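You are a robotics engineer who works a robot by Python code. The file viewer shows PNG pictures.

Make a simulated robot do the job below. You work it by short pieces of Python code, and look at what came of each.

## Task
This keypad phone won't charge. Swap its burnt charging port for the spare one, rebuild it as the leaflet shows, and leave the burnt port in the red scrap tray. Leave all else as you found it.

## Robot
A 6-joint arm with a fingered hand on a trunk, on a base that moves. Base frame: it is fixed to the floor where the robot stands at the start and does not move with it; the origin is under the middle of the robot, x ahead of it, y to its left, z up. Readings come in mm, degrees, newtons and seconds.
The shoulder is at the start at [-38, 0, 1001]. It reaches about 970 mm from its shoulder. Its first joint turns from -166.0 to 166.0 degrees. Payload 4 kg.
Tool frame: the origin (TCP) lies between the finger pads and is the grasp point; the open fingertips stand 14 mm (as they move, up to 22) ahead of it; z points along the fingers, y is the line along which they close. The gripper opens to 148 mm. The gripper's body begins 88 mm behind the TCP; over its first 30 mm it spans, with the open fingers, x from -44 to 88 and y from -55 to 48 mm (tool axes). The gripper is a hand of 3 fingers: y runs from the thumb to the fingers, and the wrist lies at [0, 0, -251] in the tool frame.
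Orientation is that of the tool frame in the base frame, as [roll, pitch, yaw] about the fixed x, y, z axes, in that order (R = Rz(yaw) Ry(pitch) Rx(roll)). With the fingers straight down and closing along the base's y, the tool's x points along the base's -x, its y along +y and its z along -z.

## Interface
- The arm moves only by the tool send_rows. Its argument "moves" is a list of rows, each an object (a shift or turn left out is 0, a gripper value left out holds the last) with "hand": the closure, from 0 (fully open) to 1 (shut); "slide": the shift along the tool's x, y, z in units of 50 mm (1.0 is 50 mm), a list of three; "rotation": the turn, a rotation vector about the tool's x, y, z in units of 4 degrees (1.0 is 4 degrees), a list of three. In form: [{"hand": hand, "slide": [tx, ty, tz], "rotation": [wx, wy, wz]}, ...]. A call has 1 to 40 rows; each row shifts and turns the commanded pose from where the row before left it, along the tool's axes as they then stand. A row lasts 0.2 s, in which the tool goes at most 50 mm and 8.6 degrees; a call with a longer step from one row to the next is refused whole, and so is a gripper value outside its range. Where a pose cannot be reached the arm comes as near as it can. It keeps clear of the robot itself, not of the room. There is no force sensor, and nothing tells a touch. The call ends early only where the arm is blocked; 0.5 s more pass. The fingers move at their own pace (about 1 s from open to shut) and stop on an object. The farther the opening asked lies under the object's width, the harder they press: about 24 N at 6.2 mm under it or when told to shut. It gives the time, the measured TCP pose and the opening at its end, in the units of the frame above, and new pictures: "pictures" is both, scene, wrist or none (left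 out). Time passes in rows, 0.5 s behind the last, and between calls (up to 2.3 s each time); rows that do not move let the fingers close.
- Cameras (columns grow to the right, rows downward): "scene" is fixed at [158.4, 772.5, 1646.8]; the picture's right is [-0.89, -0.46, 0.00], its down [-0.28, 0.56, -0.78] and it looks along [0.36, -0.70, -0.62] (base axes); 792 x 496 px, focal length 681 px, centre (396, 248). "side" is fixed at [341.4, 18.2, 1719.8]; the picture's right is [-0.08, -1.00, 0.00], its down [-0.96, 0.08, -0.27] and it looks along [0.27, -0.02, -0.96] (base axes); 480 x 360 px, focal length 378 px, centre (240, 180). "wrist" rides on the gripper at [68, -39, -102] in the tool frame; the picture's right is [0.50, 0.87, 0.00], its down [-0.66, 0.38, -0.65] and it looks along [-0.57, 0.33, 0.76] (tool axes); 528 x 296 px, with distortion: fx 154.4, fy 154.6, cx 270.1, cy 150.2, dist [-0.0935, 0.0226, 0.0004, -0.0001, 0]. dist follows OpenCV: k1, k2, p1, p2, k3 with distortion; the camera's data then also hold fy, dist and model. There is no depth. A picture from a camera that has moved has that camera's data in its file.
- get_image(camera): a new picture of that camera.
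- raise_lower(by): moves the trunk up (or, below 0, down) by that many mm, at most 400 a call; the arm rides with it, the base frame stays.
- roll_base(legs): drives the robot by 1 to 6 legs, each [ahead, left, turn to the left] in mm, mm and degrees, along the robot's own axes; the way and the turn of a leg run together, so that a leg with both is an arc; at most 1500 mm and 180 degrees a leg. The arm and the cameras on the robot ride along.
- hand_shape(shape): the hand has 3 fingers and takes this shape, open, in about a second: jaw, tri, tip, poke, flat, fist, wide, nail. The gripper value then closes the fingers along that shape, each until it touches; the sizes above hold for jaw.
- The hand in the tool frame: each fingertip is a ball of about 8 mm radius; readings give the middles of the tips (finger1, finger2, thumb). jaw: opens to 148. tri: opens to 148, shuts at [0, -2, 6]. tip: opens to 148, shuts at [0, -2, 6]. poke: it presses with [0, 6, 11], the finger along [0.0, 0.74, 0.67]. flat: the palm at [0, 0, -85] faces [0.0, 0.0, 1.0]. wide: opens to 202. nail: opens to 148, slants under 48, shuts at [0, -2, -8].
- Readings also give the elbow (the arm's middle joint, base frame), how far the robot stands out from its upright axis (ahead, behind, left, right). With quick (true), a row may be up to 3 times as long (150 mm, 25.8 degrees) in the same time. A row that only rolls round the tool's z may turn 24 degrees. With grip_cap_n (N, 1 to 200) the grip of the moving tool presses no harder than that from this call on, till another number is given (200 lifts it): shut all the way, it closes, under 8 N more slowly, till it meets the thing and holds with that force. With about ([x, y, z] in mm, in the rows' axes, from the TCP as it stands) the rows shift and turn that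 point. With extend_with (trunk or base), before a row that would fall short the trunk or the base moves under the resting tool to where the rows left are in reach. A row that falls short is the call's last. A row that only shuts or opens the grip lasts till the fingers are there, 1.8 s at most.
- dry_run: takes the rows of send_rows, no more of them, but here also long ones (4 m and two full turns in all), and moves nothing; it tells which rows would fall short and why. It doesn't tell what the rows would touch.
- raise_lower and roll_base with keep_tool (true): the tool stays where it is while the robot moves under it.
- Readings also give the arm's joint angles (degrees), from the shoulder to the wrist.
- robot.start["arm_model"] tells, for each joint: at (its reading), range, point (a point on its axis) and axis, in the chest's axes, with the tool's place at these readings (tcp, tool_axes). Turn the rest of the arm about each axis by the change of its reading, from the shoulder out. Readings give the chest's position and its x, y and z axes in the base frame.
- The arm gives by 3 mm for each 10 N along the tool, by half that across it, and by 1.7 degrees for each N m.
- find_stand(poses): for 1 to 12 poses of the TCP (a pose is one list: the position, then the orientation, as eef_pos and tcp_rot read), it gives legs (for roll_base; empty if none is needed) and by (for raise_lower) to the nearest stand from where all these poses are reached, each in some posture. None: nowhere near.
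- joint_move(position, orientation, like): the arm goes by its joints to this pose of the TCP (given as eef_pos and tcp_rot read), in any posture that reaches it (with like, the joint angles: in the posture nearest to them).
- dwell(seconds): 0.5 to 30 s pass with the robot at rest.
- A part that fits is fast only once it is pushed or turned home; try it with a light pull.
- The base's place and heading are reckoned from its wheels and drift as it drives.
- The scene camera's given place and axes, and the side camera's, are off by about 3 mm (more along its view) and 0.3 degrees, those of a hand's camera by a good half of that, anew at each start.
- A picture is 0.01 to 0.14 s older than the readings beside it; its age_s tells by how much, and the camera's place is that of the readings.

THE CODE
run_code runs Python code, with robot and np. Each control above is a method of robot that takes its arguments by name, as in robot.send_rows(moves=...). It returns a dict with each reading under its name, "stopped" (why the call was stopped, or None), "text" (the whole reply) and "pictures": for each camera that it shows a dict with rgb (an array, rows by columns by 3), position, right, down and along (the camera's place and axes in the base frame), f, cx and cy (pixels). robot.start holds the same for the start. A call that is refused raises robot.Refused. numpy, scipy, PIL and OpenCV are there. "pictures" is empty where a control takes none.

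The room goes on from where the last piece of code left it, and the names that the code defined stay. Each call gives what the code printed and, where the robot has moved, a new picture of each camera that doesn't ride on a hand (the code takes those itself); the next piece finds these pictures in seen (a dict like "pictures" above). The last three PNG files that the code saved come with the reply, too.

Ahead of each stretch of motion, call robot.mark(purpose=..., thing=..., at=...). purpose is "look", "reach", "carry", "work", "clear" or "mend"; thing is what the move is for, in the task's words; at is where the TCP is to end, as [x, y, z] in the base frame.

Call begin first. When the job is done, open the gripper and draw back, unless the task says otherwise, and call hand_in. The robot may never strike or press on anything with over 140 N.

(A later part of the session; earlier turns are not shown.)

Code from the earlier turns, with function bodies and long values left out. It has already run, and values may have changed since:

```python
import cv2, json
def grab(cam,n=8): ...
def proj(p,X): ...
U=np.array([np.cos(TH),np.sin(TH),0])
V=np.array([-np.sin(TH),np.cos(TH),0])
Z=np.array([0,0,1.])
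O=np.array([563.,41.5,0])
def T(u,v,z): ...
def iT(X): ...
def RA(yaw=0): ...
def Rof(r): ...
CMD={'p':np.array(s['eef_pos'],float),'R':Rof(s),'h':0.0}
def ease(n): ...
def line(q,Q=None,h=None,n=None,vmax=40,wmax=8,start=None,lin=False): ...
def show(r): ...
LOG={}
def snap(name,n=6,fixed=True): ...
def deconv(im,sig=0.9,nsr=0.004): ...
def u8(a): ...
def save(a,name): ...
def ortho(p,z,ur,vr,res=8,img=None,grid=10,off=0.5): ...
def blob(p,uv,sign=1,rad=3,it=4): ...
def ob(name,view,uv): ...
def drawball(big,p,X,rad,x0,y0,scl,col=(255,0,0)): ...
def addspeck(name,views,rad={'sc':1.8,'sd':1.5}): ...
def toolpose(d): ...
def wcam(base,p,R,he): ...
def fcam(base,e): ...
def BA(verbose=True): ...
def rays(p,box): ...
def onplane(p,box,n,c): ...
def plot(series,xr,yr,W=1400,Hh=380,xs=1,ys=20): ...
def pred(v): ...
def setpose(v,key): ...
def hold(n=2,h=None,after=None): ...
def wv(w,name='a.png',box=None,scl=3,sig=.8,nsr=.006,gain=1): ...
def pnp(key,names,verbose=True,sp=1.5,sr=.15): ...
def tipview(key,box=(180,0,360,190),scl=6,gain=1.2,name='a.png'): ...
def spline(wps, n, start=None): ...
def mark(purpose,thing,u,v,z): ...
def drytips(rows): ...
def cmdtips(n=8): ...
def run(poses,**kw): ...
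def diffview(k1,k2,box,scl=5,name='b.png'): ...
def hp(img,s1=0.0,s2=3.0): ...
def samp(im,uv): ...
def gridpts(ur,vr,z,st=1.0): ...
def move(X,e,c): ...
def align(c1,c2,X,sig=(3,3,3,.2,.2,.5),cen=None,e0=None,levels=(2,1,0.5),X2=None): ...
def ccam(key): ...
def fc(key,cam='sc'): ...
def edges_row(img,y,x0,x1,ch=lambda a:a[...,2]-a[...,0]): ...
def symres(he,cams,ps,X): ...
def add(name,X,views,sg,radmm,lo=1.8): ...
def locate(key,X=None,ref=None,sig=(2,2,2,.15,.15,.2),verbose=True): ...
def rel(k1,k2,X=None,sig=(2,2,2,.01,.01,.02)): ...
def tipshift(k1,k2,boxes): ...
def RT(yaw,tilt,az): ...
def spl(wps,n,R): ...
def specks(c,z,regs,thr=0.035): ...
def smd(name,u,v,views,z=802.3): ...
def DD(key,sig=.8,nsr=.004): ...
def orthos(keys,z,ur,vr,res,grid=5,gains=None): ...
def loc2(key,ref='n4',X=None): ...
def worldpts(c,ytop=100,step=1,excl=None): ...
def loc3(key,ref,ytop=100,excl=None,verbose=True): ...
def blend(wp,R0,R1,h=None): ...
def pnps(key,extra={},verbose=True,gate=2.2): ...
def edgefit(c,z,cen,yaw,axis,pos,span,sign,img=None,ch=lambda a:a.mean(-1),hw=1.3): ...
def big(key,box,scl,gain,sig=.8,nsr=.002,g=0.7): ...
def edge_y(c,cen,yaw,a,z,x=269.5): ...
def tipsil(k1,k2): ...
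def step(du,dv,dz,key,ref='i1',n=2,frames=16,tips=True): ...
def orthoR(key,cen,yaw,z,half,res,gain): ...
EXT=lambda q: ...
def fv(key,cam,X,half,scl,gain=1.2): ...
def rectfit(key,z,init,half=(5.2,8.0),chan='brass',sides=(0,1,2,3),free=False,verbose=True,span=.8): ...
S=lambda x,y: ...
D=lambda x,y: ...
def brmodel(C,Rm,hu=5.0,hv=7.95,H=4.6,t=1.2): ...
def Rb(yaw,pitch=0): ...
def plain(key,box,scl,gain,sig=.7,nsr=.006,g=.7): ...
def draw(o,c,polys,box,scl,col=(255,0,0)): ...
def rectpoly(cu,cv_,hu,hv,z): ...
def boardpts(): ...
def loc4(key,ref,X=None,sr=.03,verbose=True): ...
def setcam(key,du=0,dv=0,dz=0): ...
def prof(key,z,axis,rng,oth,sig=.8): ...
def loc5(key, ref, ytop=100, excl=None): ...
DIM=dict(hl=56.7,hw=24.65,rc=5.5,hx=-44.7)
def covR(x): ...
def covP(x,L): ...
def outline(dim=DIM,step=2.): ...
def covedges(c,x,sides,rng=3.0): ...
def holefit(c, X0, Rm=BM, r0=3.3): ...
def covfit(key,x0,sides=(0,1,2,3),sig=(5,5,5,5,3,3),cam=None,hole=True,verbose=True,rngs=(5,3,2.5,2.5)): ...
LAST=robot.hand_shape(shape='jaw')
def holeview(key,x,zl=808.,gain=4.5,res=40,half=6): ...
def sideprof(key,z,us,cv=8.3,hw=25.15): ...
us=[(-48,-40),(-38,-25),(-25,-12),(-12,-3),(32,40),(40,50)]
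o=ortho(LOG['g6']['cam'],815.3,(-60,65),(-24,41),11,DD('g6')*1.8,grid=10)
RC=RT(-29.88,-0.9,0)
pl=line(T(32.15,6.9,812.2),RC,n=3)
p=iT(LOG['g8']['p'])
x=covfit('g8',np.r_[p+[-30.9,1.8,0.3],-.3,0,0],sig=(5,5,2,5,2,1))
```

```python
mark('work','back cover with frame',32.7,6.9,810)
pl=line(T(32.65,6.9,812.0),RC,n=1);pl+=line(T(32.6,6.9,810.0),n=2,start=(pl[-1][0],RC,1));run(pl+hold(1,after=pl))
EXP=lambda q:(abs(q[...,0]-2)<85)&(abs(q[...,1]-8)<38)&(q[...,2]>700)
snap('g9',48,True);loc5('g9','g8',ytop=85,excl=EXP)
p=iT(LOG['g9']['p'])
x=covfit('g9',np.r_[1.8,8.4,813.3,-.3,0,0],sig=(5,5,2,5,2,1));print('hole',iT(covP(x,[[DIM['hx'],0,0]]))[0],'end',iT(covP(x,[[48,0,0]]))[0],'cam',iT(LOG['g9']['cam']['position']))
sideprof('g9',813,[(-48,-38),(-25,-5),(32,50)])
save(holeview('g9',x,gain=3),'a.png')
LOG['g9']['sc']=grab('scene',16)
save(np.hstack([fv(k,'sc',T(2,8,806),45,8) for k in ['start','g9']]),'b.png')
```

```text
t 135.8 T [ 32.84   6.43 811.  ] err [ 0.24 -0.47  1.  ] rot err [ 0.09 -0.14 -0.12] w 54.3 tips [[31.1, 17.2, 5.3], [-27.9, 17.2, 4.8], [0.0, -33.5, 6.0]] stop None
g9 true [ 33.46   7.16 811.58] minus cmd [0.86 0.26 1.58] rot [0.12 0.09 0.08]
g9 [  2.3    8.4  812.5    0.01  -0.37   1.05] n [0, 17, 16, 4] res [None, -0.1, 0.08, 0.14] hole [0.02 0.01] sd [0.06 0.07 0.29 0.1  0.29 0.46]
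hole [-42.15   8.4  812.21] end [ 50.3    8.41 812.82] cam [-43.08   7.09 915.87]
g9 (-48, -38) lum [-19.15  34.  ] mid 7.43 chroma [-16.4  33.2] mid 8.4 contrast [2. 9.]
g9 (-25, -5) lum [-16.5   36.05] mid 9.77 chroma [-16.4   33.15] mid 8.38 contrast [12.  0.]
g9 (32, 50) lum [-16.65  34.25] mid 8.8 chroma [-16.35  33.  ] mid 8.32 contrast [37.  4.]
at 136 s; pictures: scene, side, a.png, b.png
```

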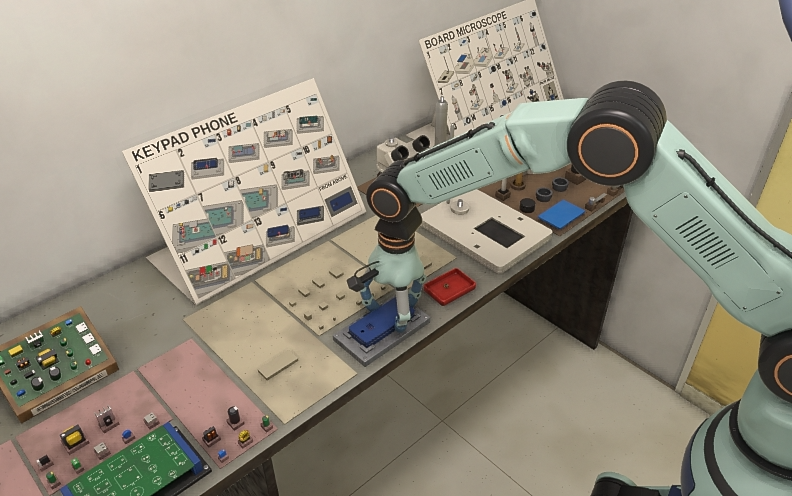

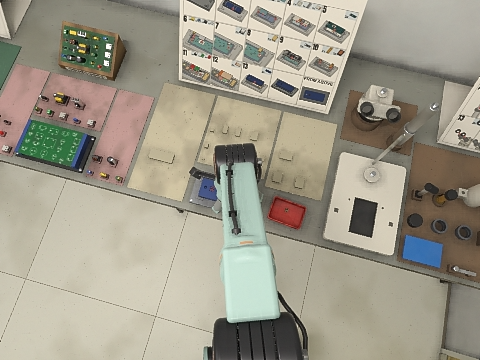

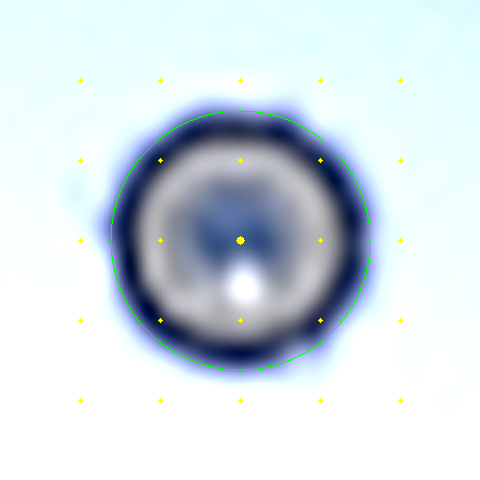

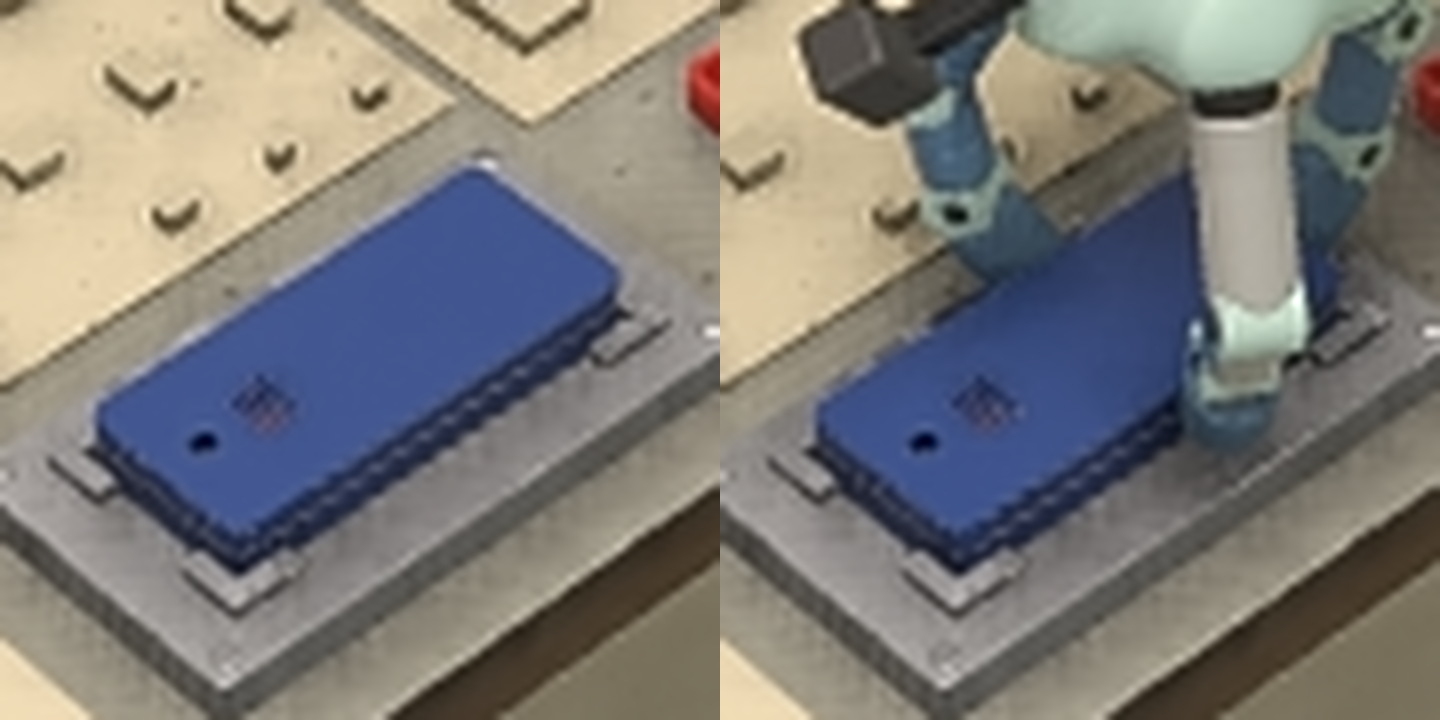

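```python
mark('work','back cover with frame',4,8,813)
RC=RA(-30)
pl=[(T(32.6,6.9,810.8),CMD['R'],0.54),(T(32.6,7.0,812),CMD['R'],0.54)]
pl+=blend(line(T(27,7.6,834),n=3,start=(pl[-1][0],CMD['R'],.54)),CMD['R'],RC,0.54)
pl+=[(q,Q,1.0) for q,Q,_ in line(T(4,8.2,833),n=4,start=(pl[-1][0],RC,1.))]
run(pl+hold(1,after=pl),grip_cap_n=15)
snap('h0',16,False)
pl=line(T(4,8.2,813.5),n=7);run(pl+hold(2,after=pl))
snap('h1',24,True)
save(np.hstack([wv(LOG[k]['w'],None,(160,0,380,220),scl=3,gain=1.2) for k in ['h0','h1']]),'a.png')
LOG['h1']['sc']=grab('scene',16)
save(np.hstack([fv(k,'sc',T(2,8,806),45,8) for k in ['start','h1']]),'b.png')
```

```text
t 138.9 T [  3.01   8.28 833.9 ] err [-0.99  0.08  0.9 ] rot err [0.05 0.09 0.  ] w 33.3 tips [[23.7, 14.3, 5.8], [-21.9, 13.6, 6.1], [0.3, -22.4, 6.2]] stop None
t 141.7 T [  6.48  10.15 826.8 ] err [ 2.48  1.95 13.3 ] rot err [0.5  0.06 0.1 ] w 0.0 tips [[8.7, 5.3, 7.2], [-8.0, 3.3, 6.7], [1.2, -5.3, 7.4]] stop None
at 142 s; pictures: scene, side, a.png, b.png
```

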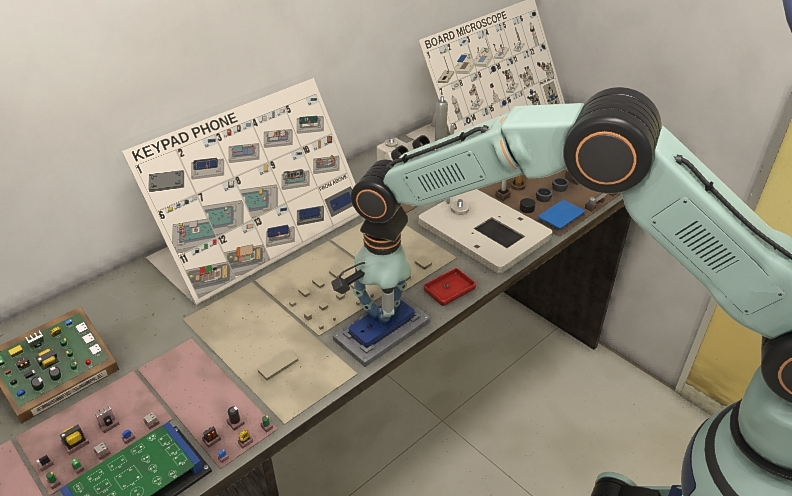

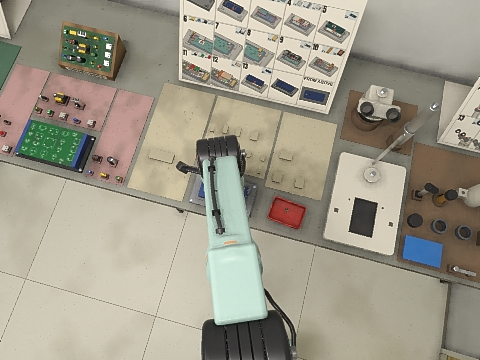

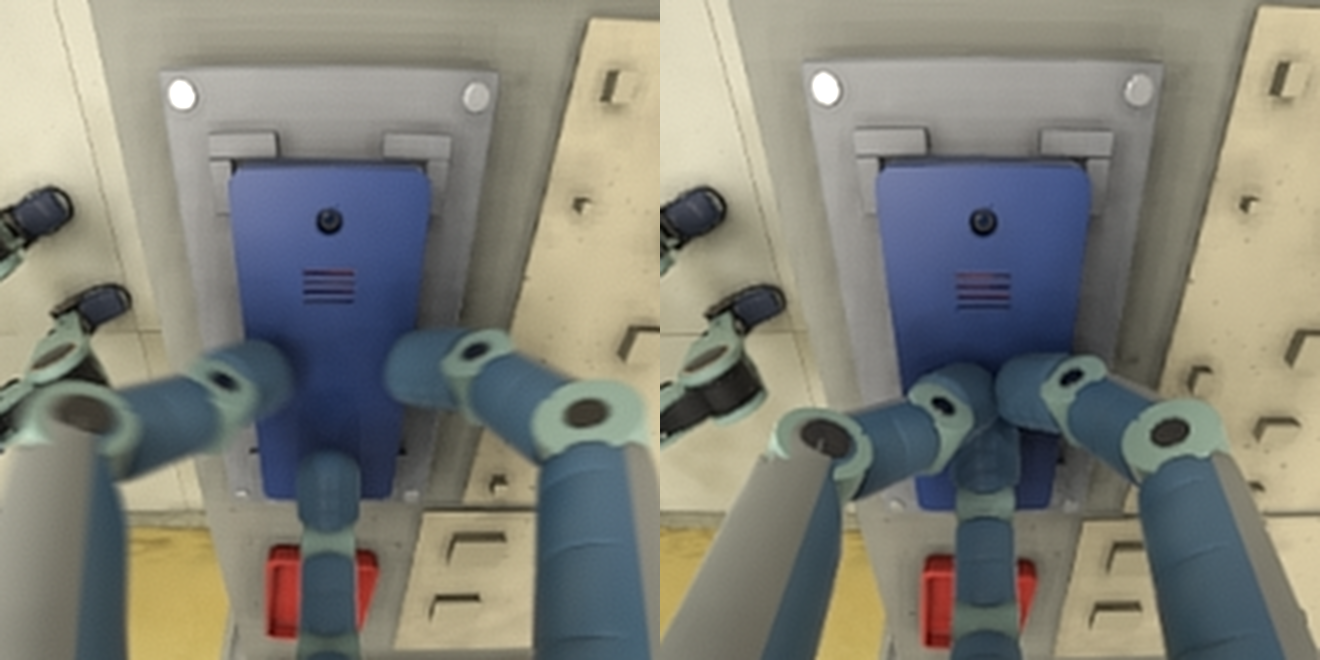

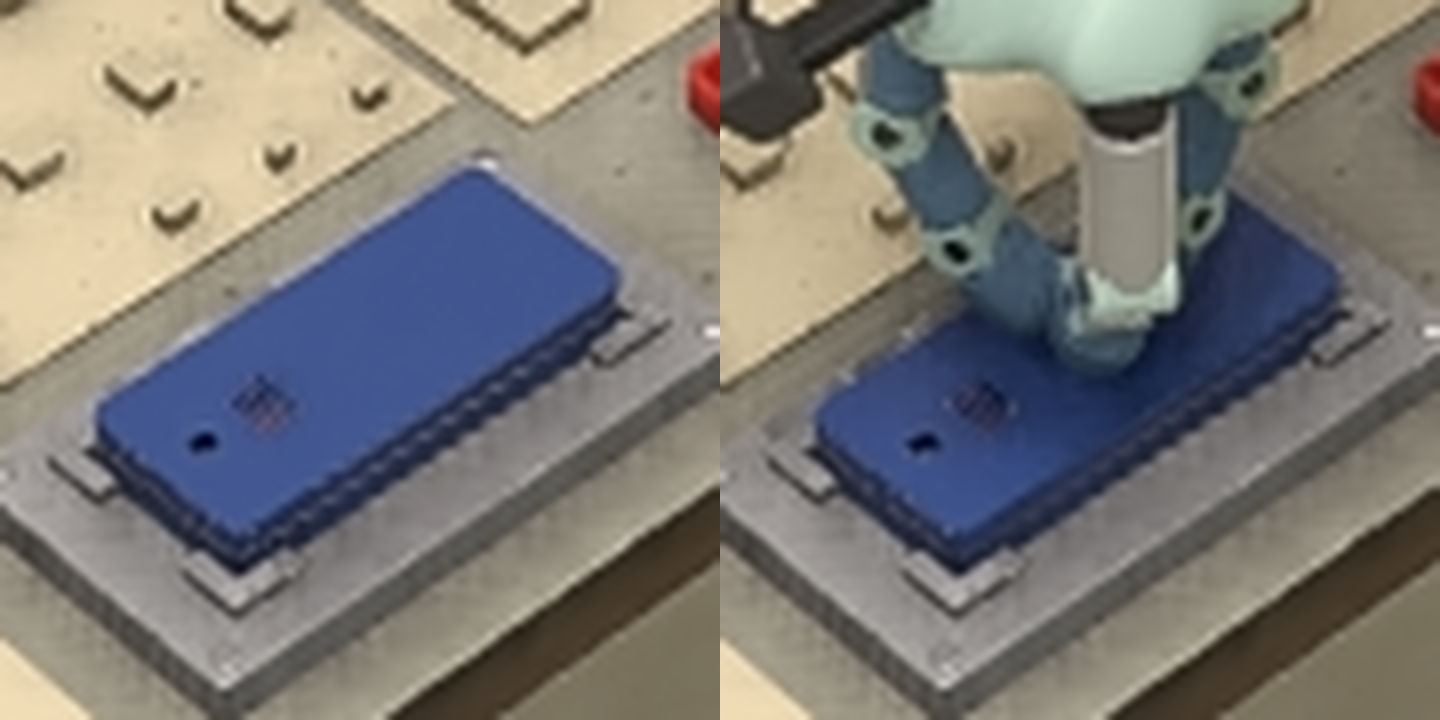

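```python
mark('work','back cover with frame',30,7,814.5)
pl=line(T(4,8.2,830),n=4)
pl+=[(q,Q,0.5) for q,Q,_ in spl([(4,8.2,830),(12,8,836),(26,7.3,833),(30,7,825),(30,7,814.3)],14,RC)[5:]]
print([np.round(iT(q),1) for q,_,_ in pl])
```

```text
[array([  4. ,   8.2, 815.9]), array([  4. ,   8.2, 821.8]), array([  4. ,   8.2, 827.6]), array([  4. ,   8.2, 830. ]), array([  9.7,   8.1, 835.5]), array([ 16.5,   7.8, 835.6]), array([ 23.9,   7.4, 833.9]), array([ 28.1,   7.2, 830.7]), array([ 30. ,   7. , 825.3]), array([ 30. ,   7. , 820.9]), array([ 30. ,   7. , 817.4]), array([ 30. ,   7. , 815.1]), array([ 30. ,   7. , 814.3])]
at 142 s; pictures: none, as the robot has not moved
```

```python
pl=line(T(4,8.2,831),n=4)
pl+=[(q,Q,0.53) for q,Q,_ in line(T(30,7,833),n=4,start=(pl[-1][0],RC,1.))]
run(pl,grip_cap_n=15)
assert LAST['grip_width']>66
pl=line(T(30,7,814.3),n=4);run(pl)
snap('h2',32,True);pnps('h2')
run(hold(1,h=1.0)+hold(2),grip_cap_n=1.5)
snap('h3',32,True);loc5('h3','h2',ytop=85,excl=EXP)
save(np.hstack([wv(LOG[k]['w'],None,(170,0,370,200),scl=3.5,gain=1.2) for k in ['h2','h3']]),'a.png')
```

```text
t 143.8 T [ 31.66   8.24 833.6 ] err [1.66 1.24 0.6 ] rot err [ 0.19  0.12 -0.  ] w 69.7 tips [[36.6, 21.7, 5.9], [-37.0, 20.8, 6.1], [-0.3, -42.1, 5.6]] stop None
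t 144.9 T [ 29.99   6.38 815.2 ] err [-0.01 -0.62  0.9 ] rot err [ 0.19  0.12 -0.  ] w 69.7 tips [[36.6, 21.7, 5.9], [-37.0, 20.8, 6.1], [-0.3, -42.1, 5.6]] stop None
h2 true [ 30.52   7.31 814.71] minus cmd [ 0.52  0.31  0.41  0.06 -0.02  0.1 ] n 33 rms 0.17169095201623538 sd [0.11 0.14 0.33 0.08 0.08 0.04]
t 146.3 T [ 30.18   6.44 815.4 ] err [ 0.18 -0.56  1.1 ] rot err [ 0.19  0.12 -0.  ] w 56.4 tips [[32.9, 18.8, 5.5], [-31.1, 18.0, 5.6], [0.0, -35.7, 6.2]] stop None
h3 true [ 30.75   7.36 814.53] minus cmd [0.75 0.36 0.23] rot [ 0.06 -0.01  0.09]
at 146 s; pictures: scene, side, a.png
```

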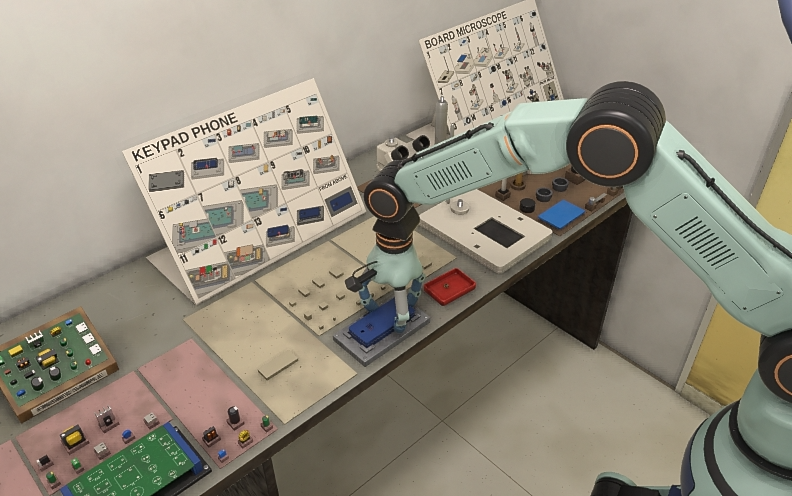

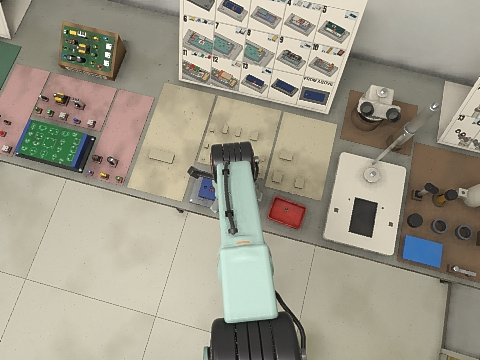

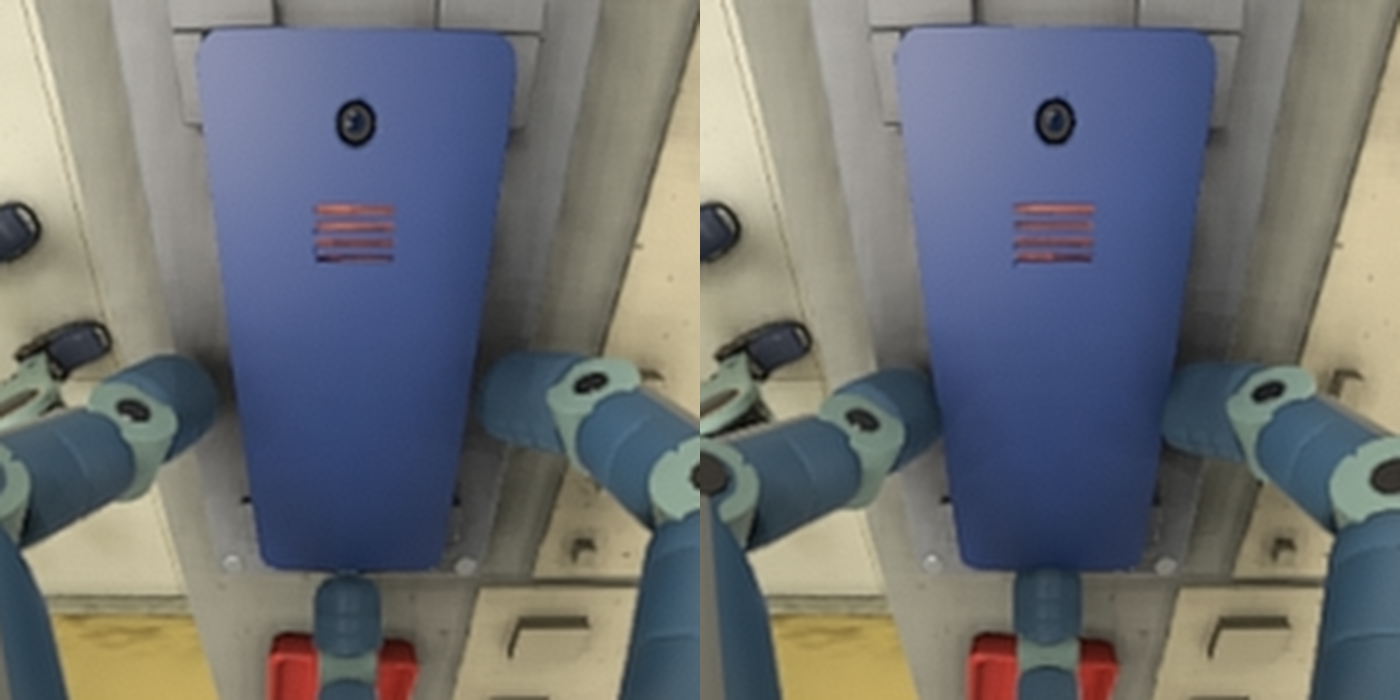

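```python
pl=line(T(30,7,816.6),n=3);run(pl+hold(1,after=pl))
snap('h4',32,True);loc5('h4','h3',ytop=85,excl=EXP)
def covpts():
    P,N,S=outline(step=1.);L=[P+N*d for d in (-1.5,-.7,0,.7)];L=np.vstack(L);L=L[~((L[:,0]>-2)&(L[:,0]<26))&~((L[:,0]>50)&(abs(L[:,1])<12))]
    a,b=np.meshgrid(np.arange(-34,-21,.5),np.arange(-8.5,8.6,.5));G=np.c_[a.ravel(),b.ravel(),0*a.ravel()]
    a,b=np.meshgrid(np.arange(-4.5,4.6,.4),np.arange(-4.5,4.6,.4));m=(np.hypot(a,b)>2.9)&(np.hypot(a,b)<4.5);Hh=np.c_[a[m]+DIM['hx'],b[m],0*a[m]]
    return covP([2.1,8.4,813,-.1,0,0],np.vstack([L,G,Hh]))
XC=covpts()
def covmove(k1,k2):
    e,ncc,sg=align(LOG[k1]['cam'],LOG[k2]['cam'],XC,sig=(2,2,3,1,1,.5),cen=T(2,8.4,813),levels=(1,.6));print(k2,'vs',k1,'cover moved',np.round(e,2),ncc,np.round(sg,2));return e
covmove('h2','h3');covmove('h3','h4')
save(np.hstack([diffview('h3','h4',(200,0,340,180),5,None)]),'b.png')
```

```text
t 147.3 T [ 31.69   6.98 817.4 ] err [ 1.69 -0.02  0.8 ] rot err [ 0.19  0.12 -0.  ] w 55.9 tips [[32.1, 18.8, 5.8], [-31.1, 18.0, 5.6], [0.0, -35.7, 6.2]] stop None
h4 true [ 30.73   7.61 816.73] minus cmd [0.73 0.61 0.13] rot [-0.04 -0.14  0.06]
h3 vs h2 cover moved [ 0.03 -0.05  0.1   0.2   0.28  0.06] 0.931 [0.01 0.02 0.06 0.15 0.07 0.03]
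h4 vs h3 cover moved [-0.18  0.11  0.05  0.2  -0.06 -0.15] 0.92 [0.01 0.02 0.06 0.23 0.09 0.03]
at 147 s; pictures: scene, side, b.png
```

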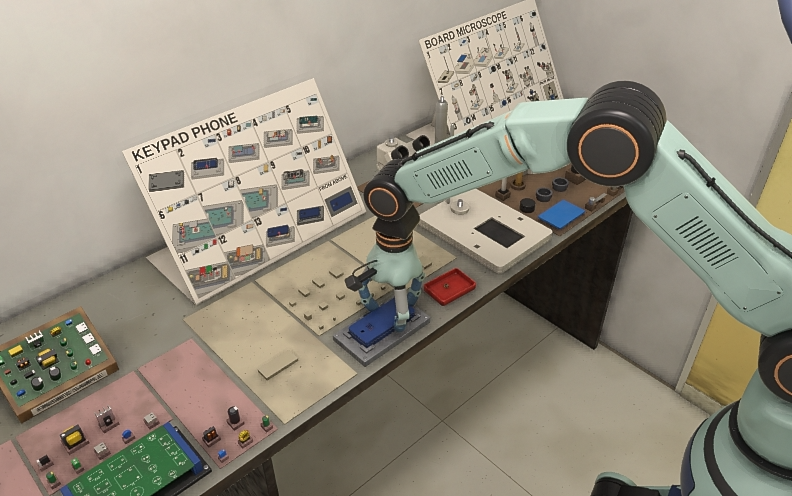

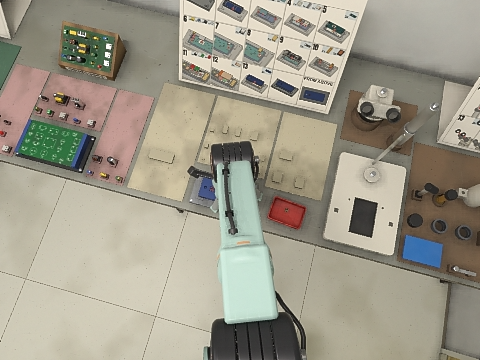

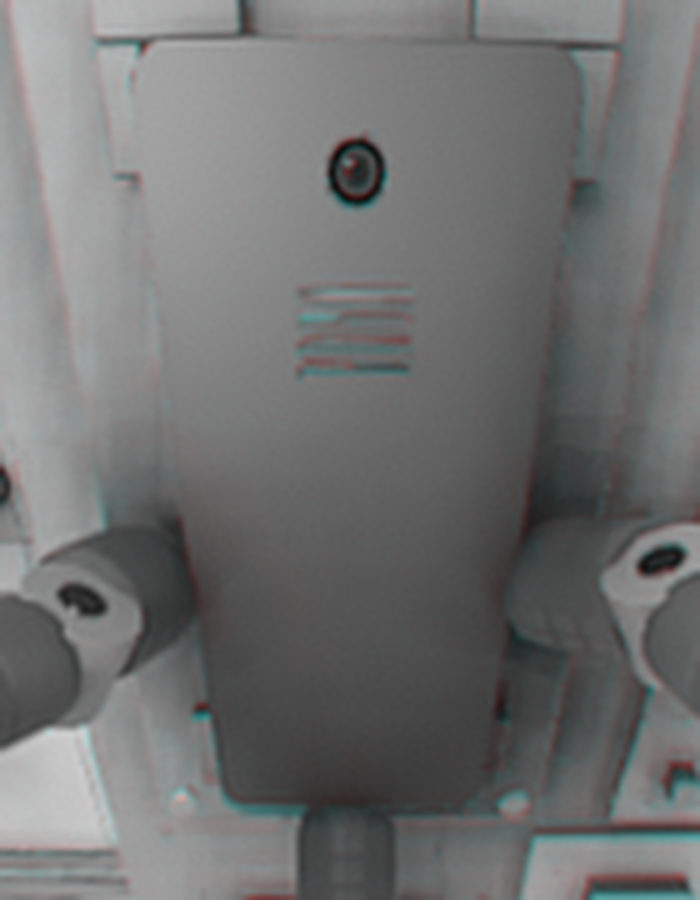

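```python
pl=line(T(30,7,813.2),n=2);run(pl+hold(1,after=pl))
run(hold(1,h=1.0)+hold(1),grip_cap_n=3.5)
snap('h5',32,False);loc5('h5','h3',ytop=85,excl=EXP);covmove('h3','h5')
pl=line(T(30,7,815.7),n=3);run(pl+hold(1,after=pl))
snap('h6',32,True);loc5('h6','h3',ytop=85,excl=EXP);covmove('h3','h6')
```

```text
t 148.1 T [ 30.35   7.78 814.4 ] err [0.35 0.78 1.2 ] rot err [ 0.19  0.12 -0.  ] w 55.9 tips [[32.1, 18.8, 5.8], [-30.8, 17.3, 6.7], [0.0, -35.7, 6.2]] stop None
t 148.5 T [ 30.63   7.88 814.  ] err [0.63 0.88 0.8 ] rot err [ 0.19  0.12 -0.  ] w 56.3 tips [[32.1, 18.8, 5.8], [-30.7, 16.8, 6.4], [0.3, -34.8, 4.4]] stop None
h5 true [ 31.11   7.49 814.47] minus cmd [1.11 0.49 1.27] rot [0.11 0.01 0.11]
h5 vs h3 cover moved [ 0.11 -0.04  0.06  0.59 -0.34 -0.06] 0.91 [0.01 0.02 0.06 0.18 0.08 0.03]
t 149.4 T [ 30.63   7.56 814.8 ] err [ 0.63  0.56 -0.9 ] rot err [ 0.19  0.12 -0.  ] w 55.9 tips [[32.1, 18.8, 5.8], [-30.7, 16.8, 6.4], [0.3, -34.8, 4.4]] stop None
h6 true [ 31.14   7.35 815.16] minus cmd [ 1.14  0.35 -0.54] rot [ 0.05 -0.07  0.06]
h6 vs h3 cover moved [-0.03  0.06 -0.05  0.24  0.14 -0.27] 0.955 [0.01 0.02 0.06 0.18 0.07 0.03]
at 149 s; pictures: scene, side
```

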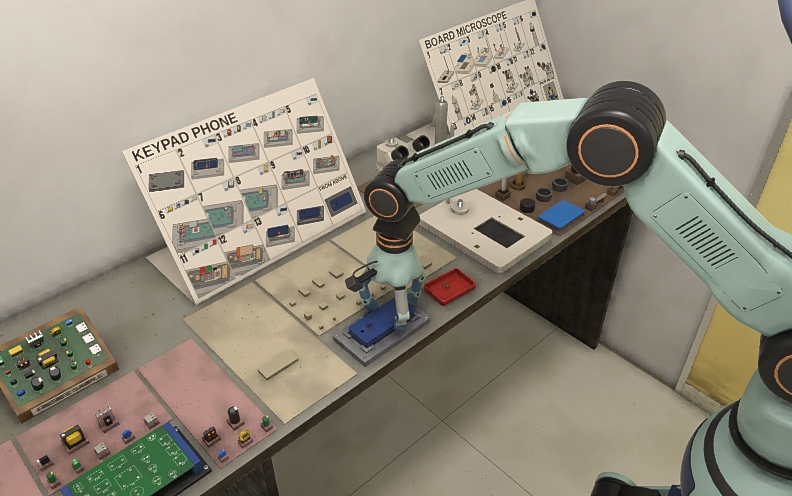

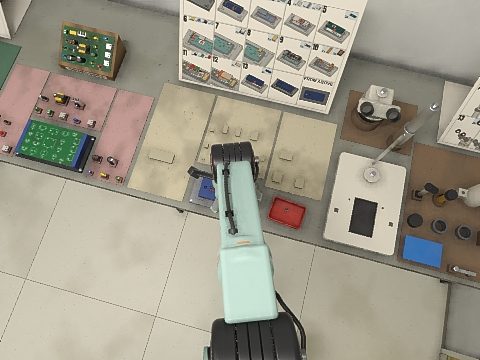

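```python
pl=line(T(30,7,816.9),n=2);run(pl+hold(1,after=pl))
snap('h7',32,True);loc5('h7','h3',ytop=85,excl=EXP);covmove('h3','h7')
```

```text
t 150.5 T [ 32.24   8.13 818.4 ] err [2.24 1.13 1.5 ] rot err [ 0.19  0.12 -0.  ] w 56.0 tips [[32.1, 18.8, 5.8], [-30.7, 16.8, 6.4], [0.3, -34.8, 4.4]] stop None
h7 true [ 30.76   7.91 817.3 ] minus cmd [0.76 0.91 0.4 ] rot [-0.05 -0.18  0.05]
h7 vs h3 cover moved [-0.64  0.21  0.9  -0.73 -0.09 -0.06] 0.924 [0.01 0.02 0.06 0.16 0.06 0.03]
at 150 s; pictures: scene, side
```

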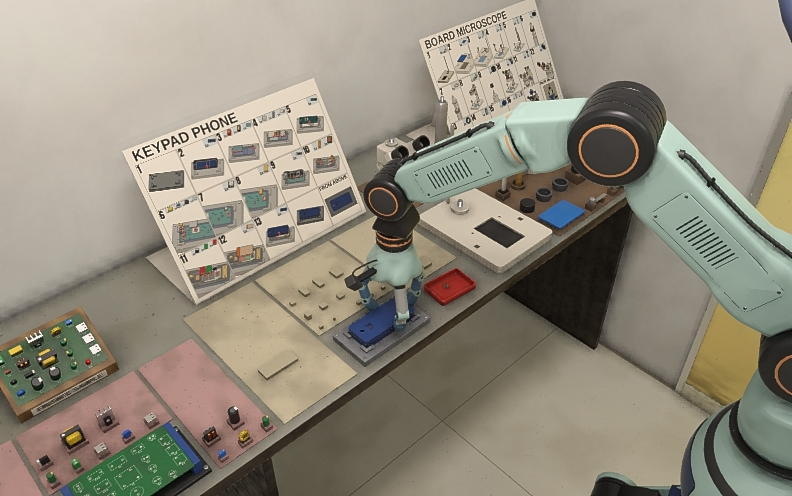

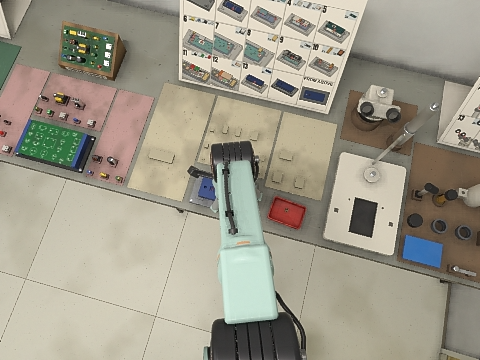

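```python
for k in ['h7']: LOG[k]['sc']=grab('scene',24)
x3=covfit('h3',[2.1,8.4,813,-.1,0,0],sig=(5,5,2,5,1,1));x7=covfit('h7',[1.5,8.6,814,-.1,0,0],sig=(5,5,2,5,1,1));x6=covfit('h6',[2.1,8.4,813,-.1,0,0],sig=(5,5,2,5,1,1))
save(np.hstack([holeview('h3',x3,gain=3),holeview('h6',x6,gain=3),holeview('h7',x7,gain=3)]),'a.png')
save(np.hstack([fv(k,'sc',T(-25,0,806),24,15,1.5) for k in ['h6','h7']]),'b.png')
save(np.hstack([orthoR(k,(iT(covP(xx,[[-27.5,0,0]]))[0][:2]),0,xx[2],10,24,2) for k,xx in [('h3',x3),('h6',x6),('h7',x7)]]),'c.png')
```

```text
h3 [  1.69   8.78 813.78   0.25  -0.29   0.43] n [17, 17, 18, 4] res [-0.08, -0.04, 0.01, 0.27] hole [-0.02 -0.14] sd [0.04 0.07 0.2  0.09 0.23 0.45]
h7 [  1.08   8.92 815.06   0.05   0.26  -0.52] n [17, 17, 17, 4] res [-0.09, 0.0, -0.0, 0.1] hole [ 0.02 -0.12] sd [0.04 0.07 0.21 0.09 0.23 0.45]
h6 [  1.64   8.79 813.91  -0.05  -0.45   2.41] n [18, 17, 18, 4] res [-0.16, 0.02, 0.04, 0.35] hole [-0.03 -0.2 ] sd [0.04 0.07 0.21 0.09 0.23 0.46]
at 150 s; pictures: a.png, b.png, c.png
```

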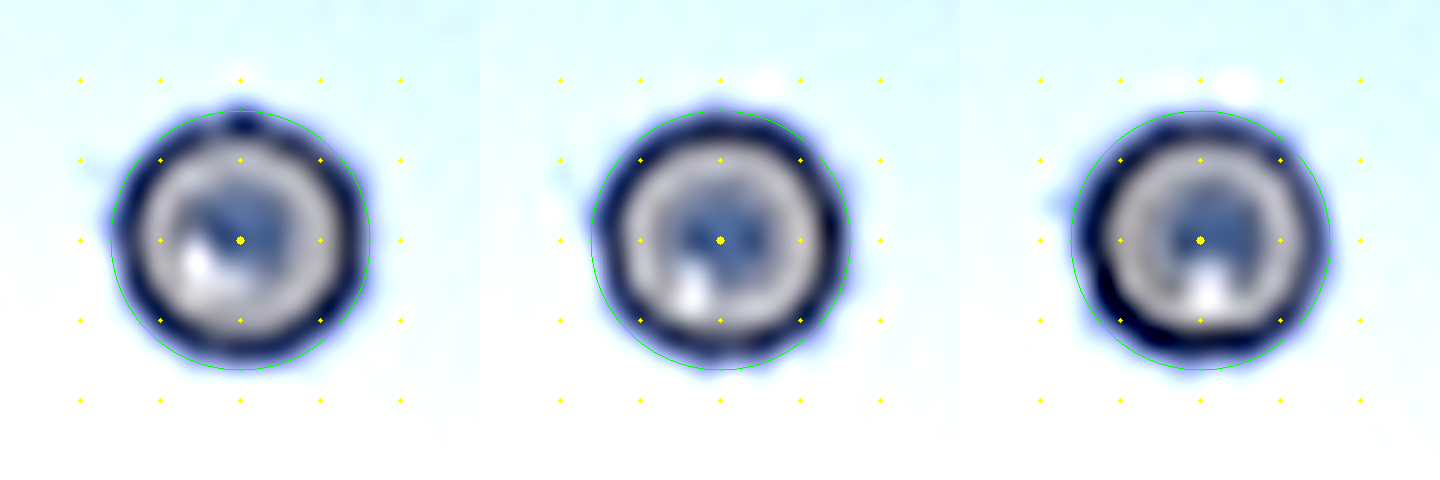

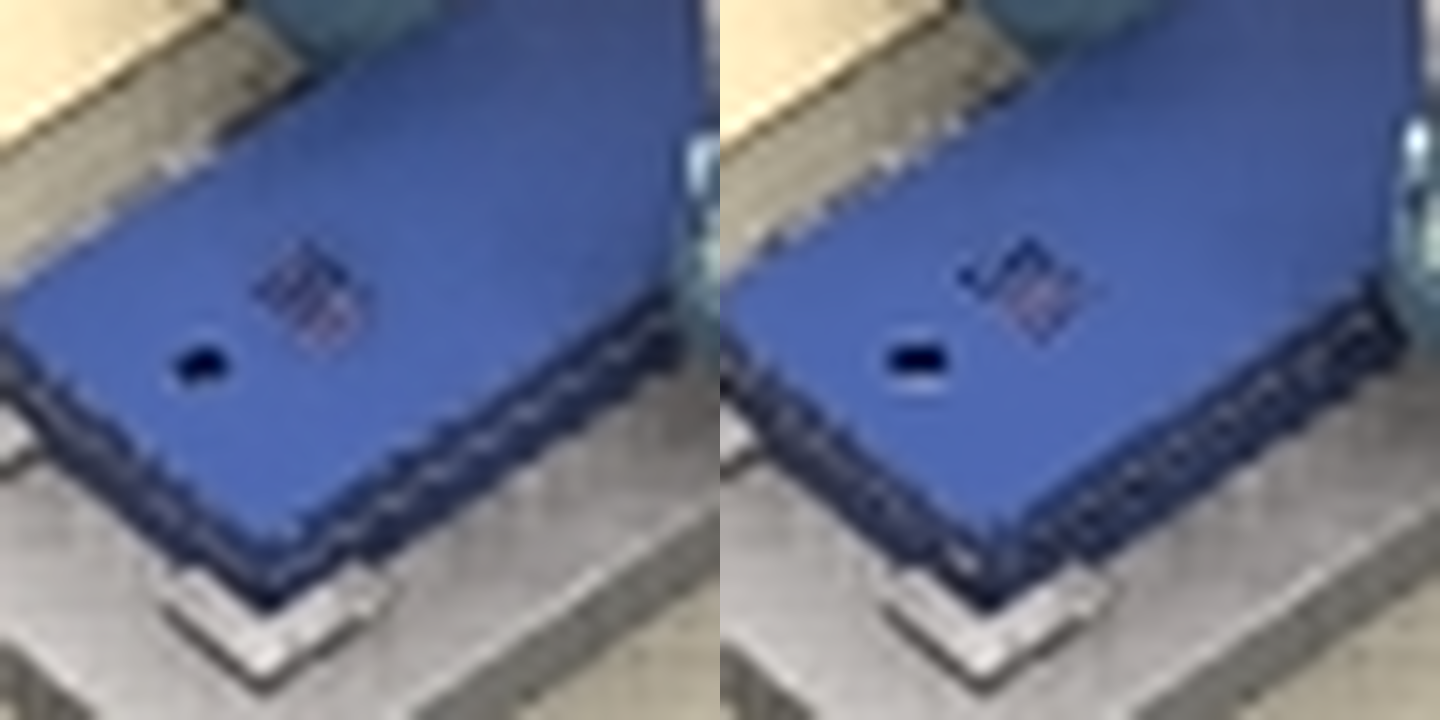

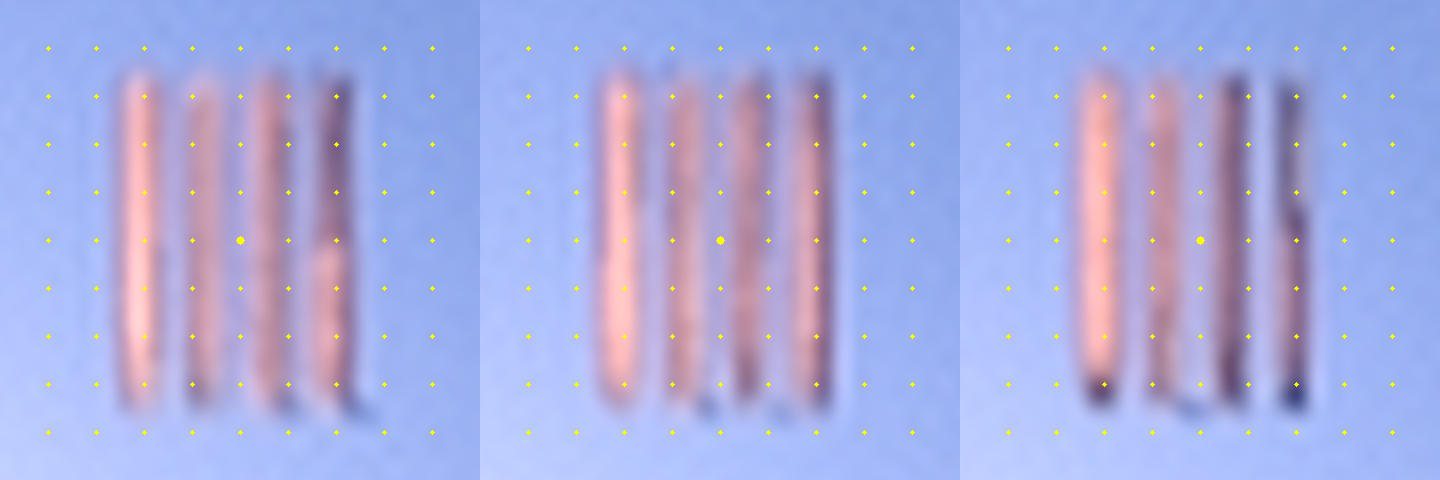

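```python
def sideprofile(key,v=-16.8,ur=(-38,-6),zr=(790,819)):
    c=fc(key,'sc');im=c['avg']
    # use real pixel centres (no interpolation): each pixel's ray meets the side plane at some height
    q=proj(c,np.array([T(u,v,z) for u in ur for z in zr]));x0,y0=q.min(0).astype(int)-1;x1,y1=q.max(0).astype(int)+2
    d=rays(c,(x0,y0,x1,y1));o=np.asarray(c['position']);t=((T(0,v,0)-o)@V)/(d@V);X=iT(o+d*t[...,None]);I=im[y0:y1,x0:x1]
    m=(X[...,0]>ur[0])&(X[...,0]<ur[1]);z=X[...,2][m];I=I[m];zs=np.arange(zr[0],zr[1],.1)
    w=np.exp(-.5*((zs[:,None]-z)/.3)**2);return zs,(w@I)/w.sum(1)[:,None]
def plotprofs(keys,**kw):
    o=np.full((720,1200,3),255,np.uint8);cols=[(0,0,0),(255,0,0),(0,160,0),(0,0,255),(200,0,200),(200,140,0)]
    for z in range(790,820): cv2.line(o,((z-790)*40,0),((z-790)*40,720),(225,225,225),1);cv2.putText(o,str(z),((z-790)*40,715),0,.4,(0,0,0))
    for i,k in enumerate(keys):
        zs,P=sideprofile(k,**kw);P=P/P[-15:].mean(0)[2]*140
        cv2.polylines(o,[np.int32(np.c_[(zs-790)*40,700-P[:,0]*4.5]*16)],False,cols[i],1,cv2.LINE_AA,4)
        cv2.polylines(o,[np.int32(np.c_[(zs-790)*40,700-P[:,2]*4.5]*16)],False,cols[i],2,cv2.LINE_AA,4);cv2.putText(o,k,(500,20+20*i),0,.6,cols[i],2)
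    return o
save(plotprofs(['start','h3','h6','h7','g6']),'a.png')
```

```text
at 150 s; pictures: a.png
```

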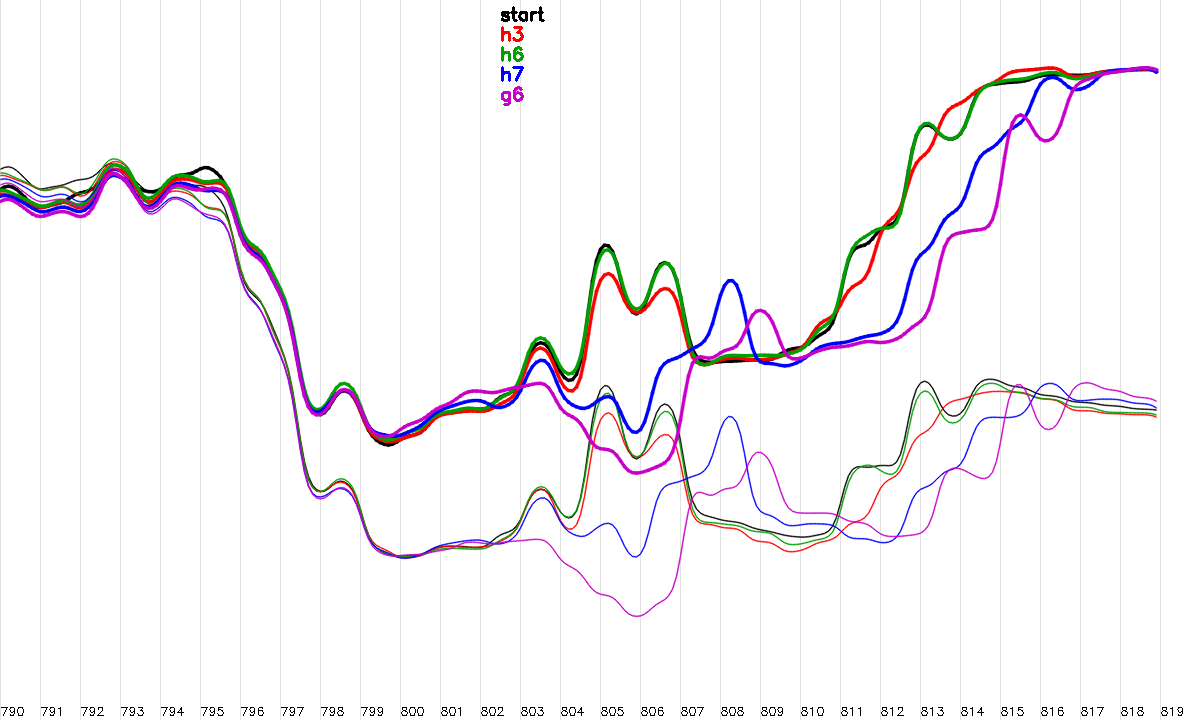

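```python
mark('mend','back cover with frame',31,7,826)
pl=[(T(30.3,6.9,815.0),RC,1.0),(T(30.6,6.9,814.6),RC,0.57),(T(31,6.9,812.6),RC,0.57)]
run(pl+hold(1,after=pl),grip_cap_n=7)
run(hold(1,h=1.0)+hold(1),grip_cap_n=7)
snap('h8',24,True);loc5('h8','h3',ytop=85,excl=EXP)
assert 52.5<LAST['grip_width']<56.5
pl=line(T(31,6.9,827),n=4);run(pl+hold(1,after=pl))
snap('h9',32,True);pnps('h9')
p=iT(LOG['h9']['p'])
x=covfit('h9',np.r_[p+[-29.7,1.5,-.5],-.3,0,0],sig=(5,5,2,5,2,1));print('hole',iT(covP(x,[[DIM['hx'],0,0]]))[0],'cam',iT(LOG['h9']['cam']['position']))
sideprof('h9',p[2]-.5,[(-48,-38),(-25,-5),(32,50)])
save(holeview('h9',x,gain=4.5),'a.png')
save(np.hstack([fv(k,'sc',T(2,8,810),45,8) for k in ['g5','h9']]),'b.png')
```

```text
t 152.0 T [ 31.7    7.83 812.2 ] err [ 0.7   0.93 -0.4 ] rot err [ 0.19  0.12 -0.  ] w 64.1 tips [[35.4, 20.8, 5.3], [-34.4, 19.6, 5.3], [0.0, -39.0, 5.2]] stop None
t 153.2 T [ 32.14   8.09 812.1 ] err [ 1.14  1.19 -0.5 ] rot err [ 0.19  0.12 -0.  ] w 55.2 tips [[31.1, 17.6, 6.6], [-28.6, 16.9, 5.1], [0.2, -34.8, 5.1]] stop None
h8 true [ 32.26   7.65 812.44] minus cmd [ 1.26  0.75 -0.16] rot [0.13 0.15 0.24]
t 154.5 T [ 32.74   8.2  828.4 ] err [1.74 1.3  1.4 ] rot err [ 0.19  0.12 -0.  ] w 55.5 tips [[31.1, 17.6, 6.6], [-28.0, 16.2, 4.6], [0.2, -34.8, 5.1]] stop None
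h9 true [ 32.14   7.36 826.76] minus cmd [ 1.14  0.46 -0.24  0.21  0.32  0.13] n 27 rms 0.36797801091410864 sd [0.17 0.15 0.43 0.1  0.13 0.05]
h9 [  1.43   8.18 828.55  -0.42   0.21   0.32] n [0, 17, 23, 18] res [None, -0.0, 0.03, -0.07] hole [0.07 0.  ] sd [0.05 0.06 0.17 0.08 0.18 0.41]
hole [-43.02   8.5  828.71] cam [-45.61   7.22 930.14]
h9 (-48, -38) lum [-17.05  34.55] mid 8.75 chroma [-16.8  33.9] mid 8.55 contrast [11. 20.]
h9 (-25, -5) lum [-17.45  35.8 ] mid 9.17 chroma [-17.15  33.55] mid 8.2 contrast [13.  3.]
h9 (32, 50) lum [-17.7   33.45] mid 7.88 chroma [-17.5  32.8] mid 7.65 contrast [57. 25.]
at 155 s; pictures: scene, side, a.png, b.png
```

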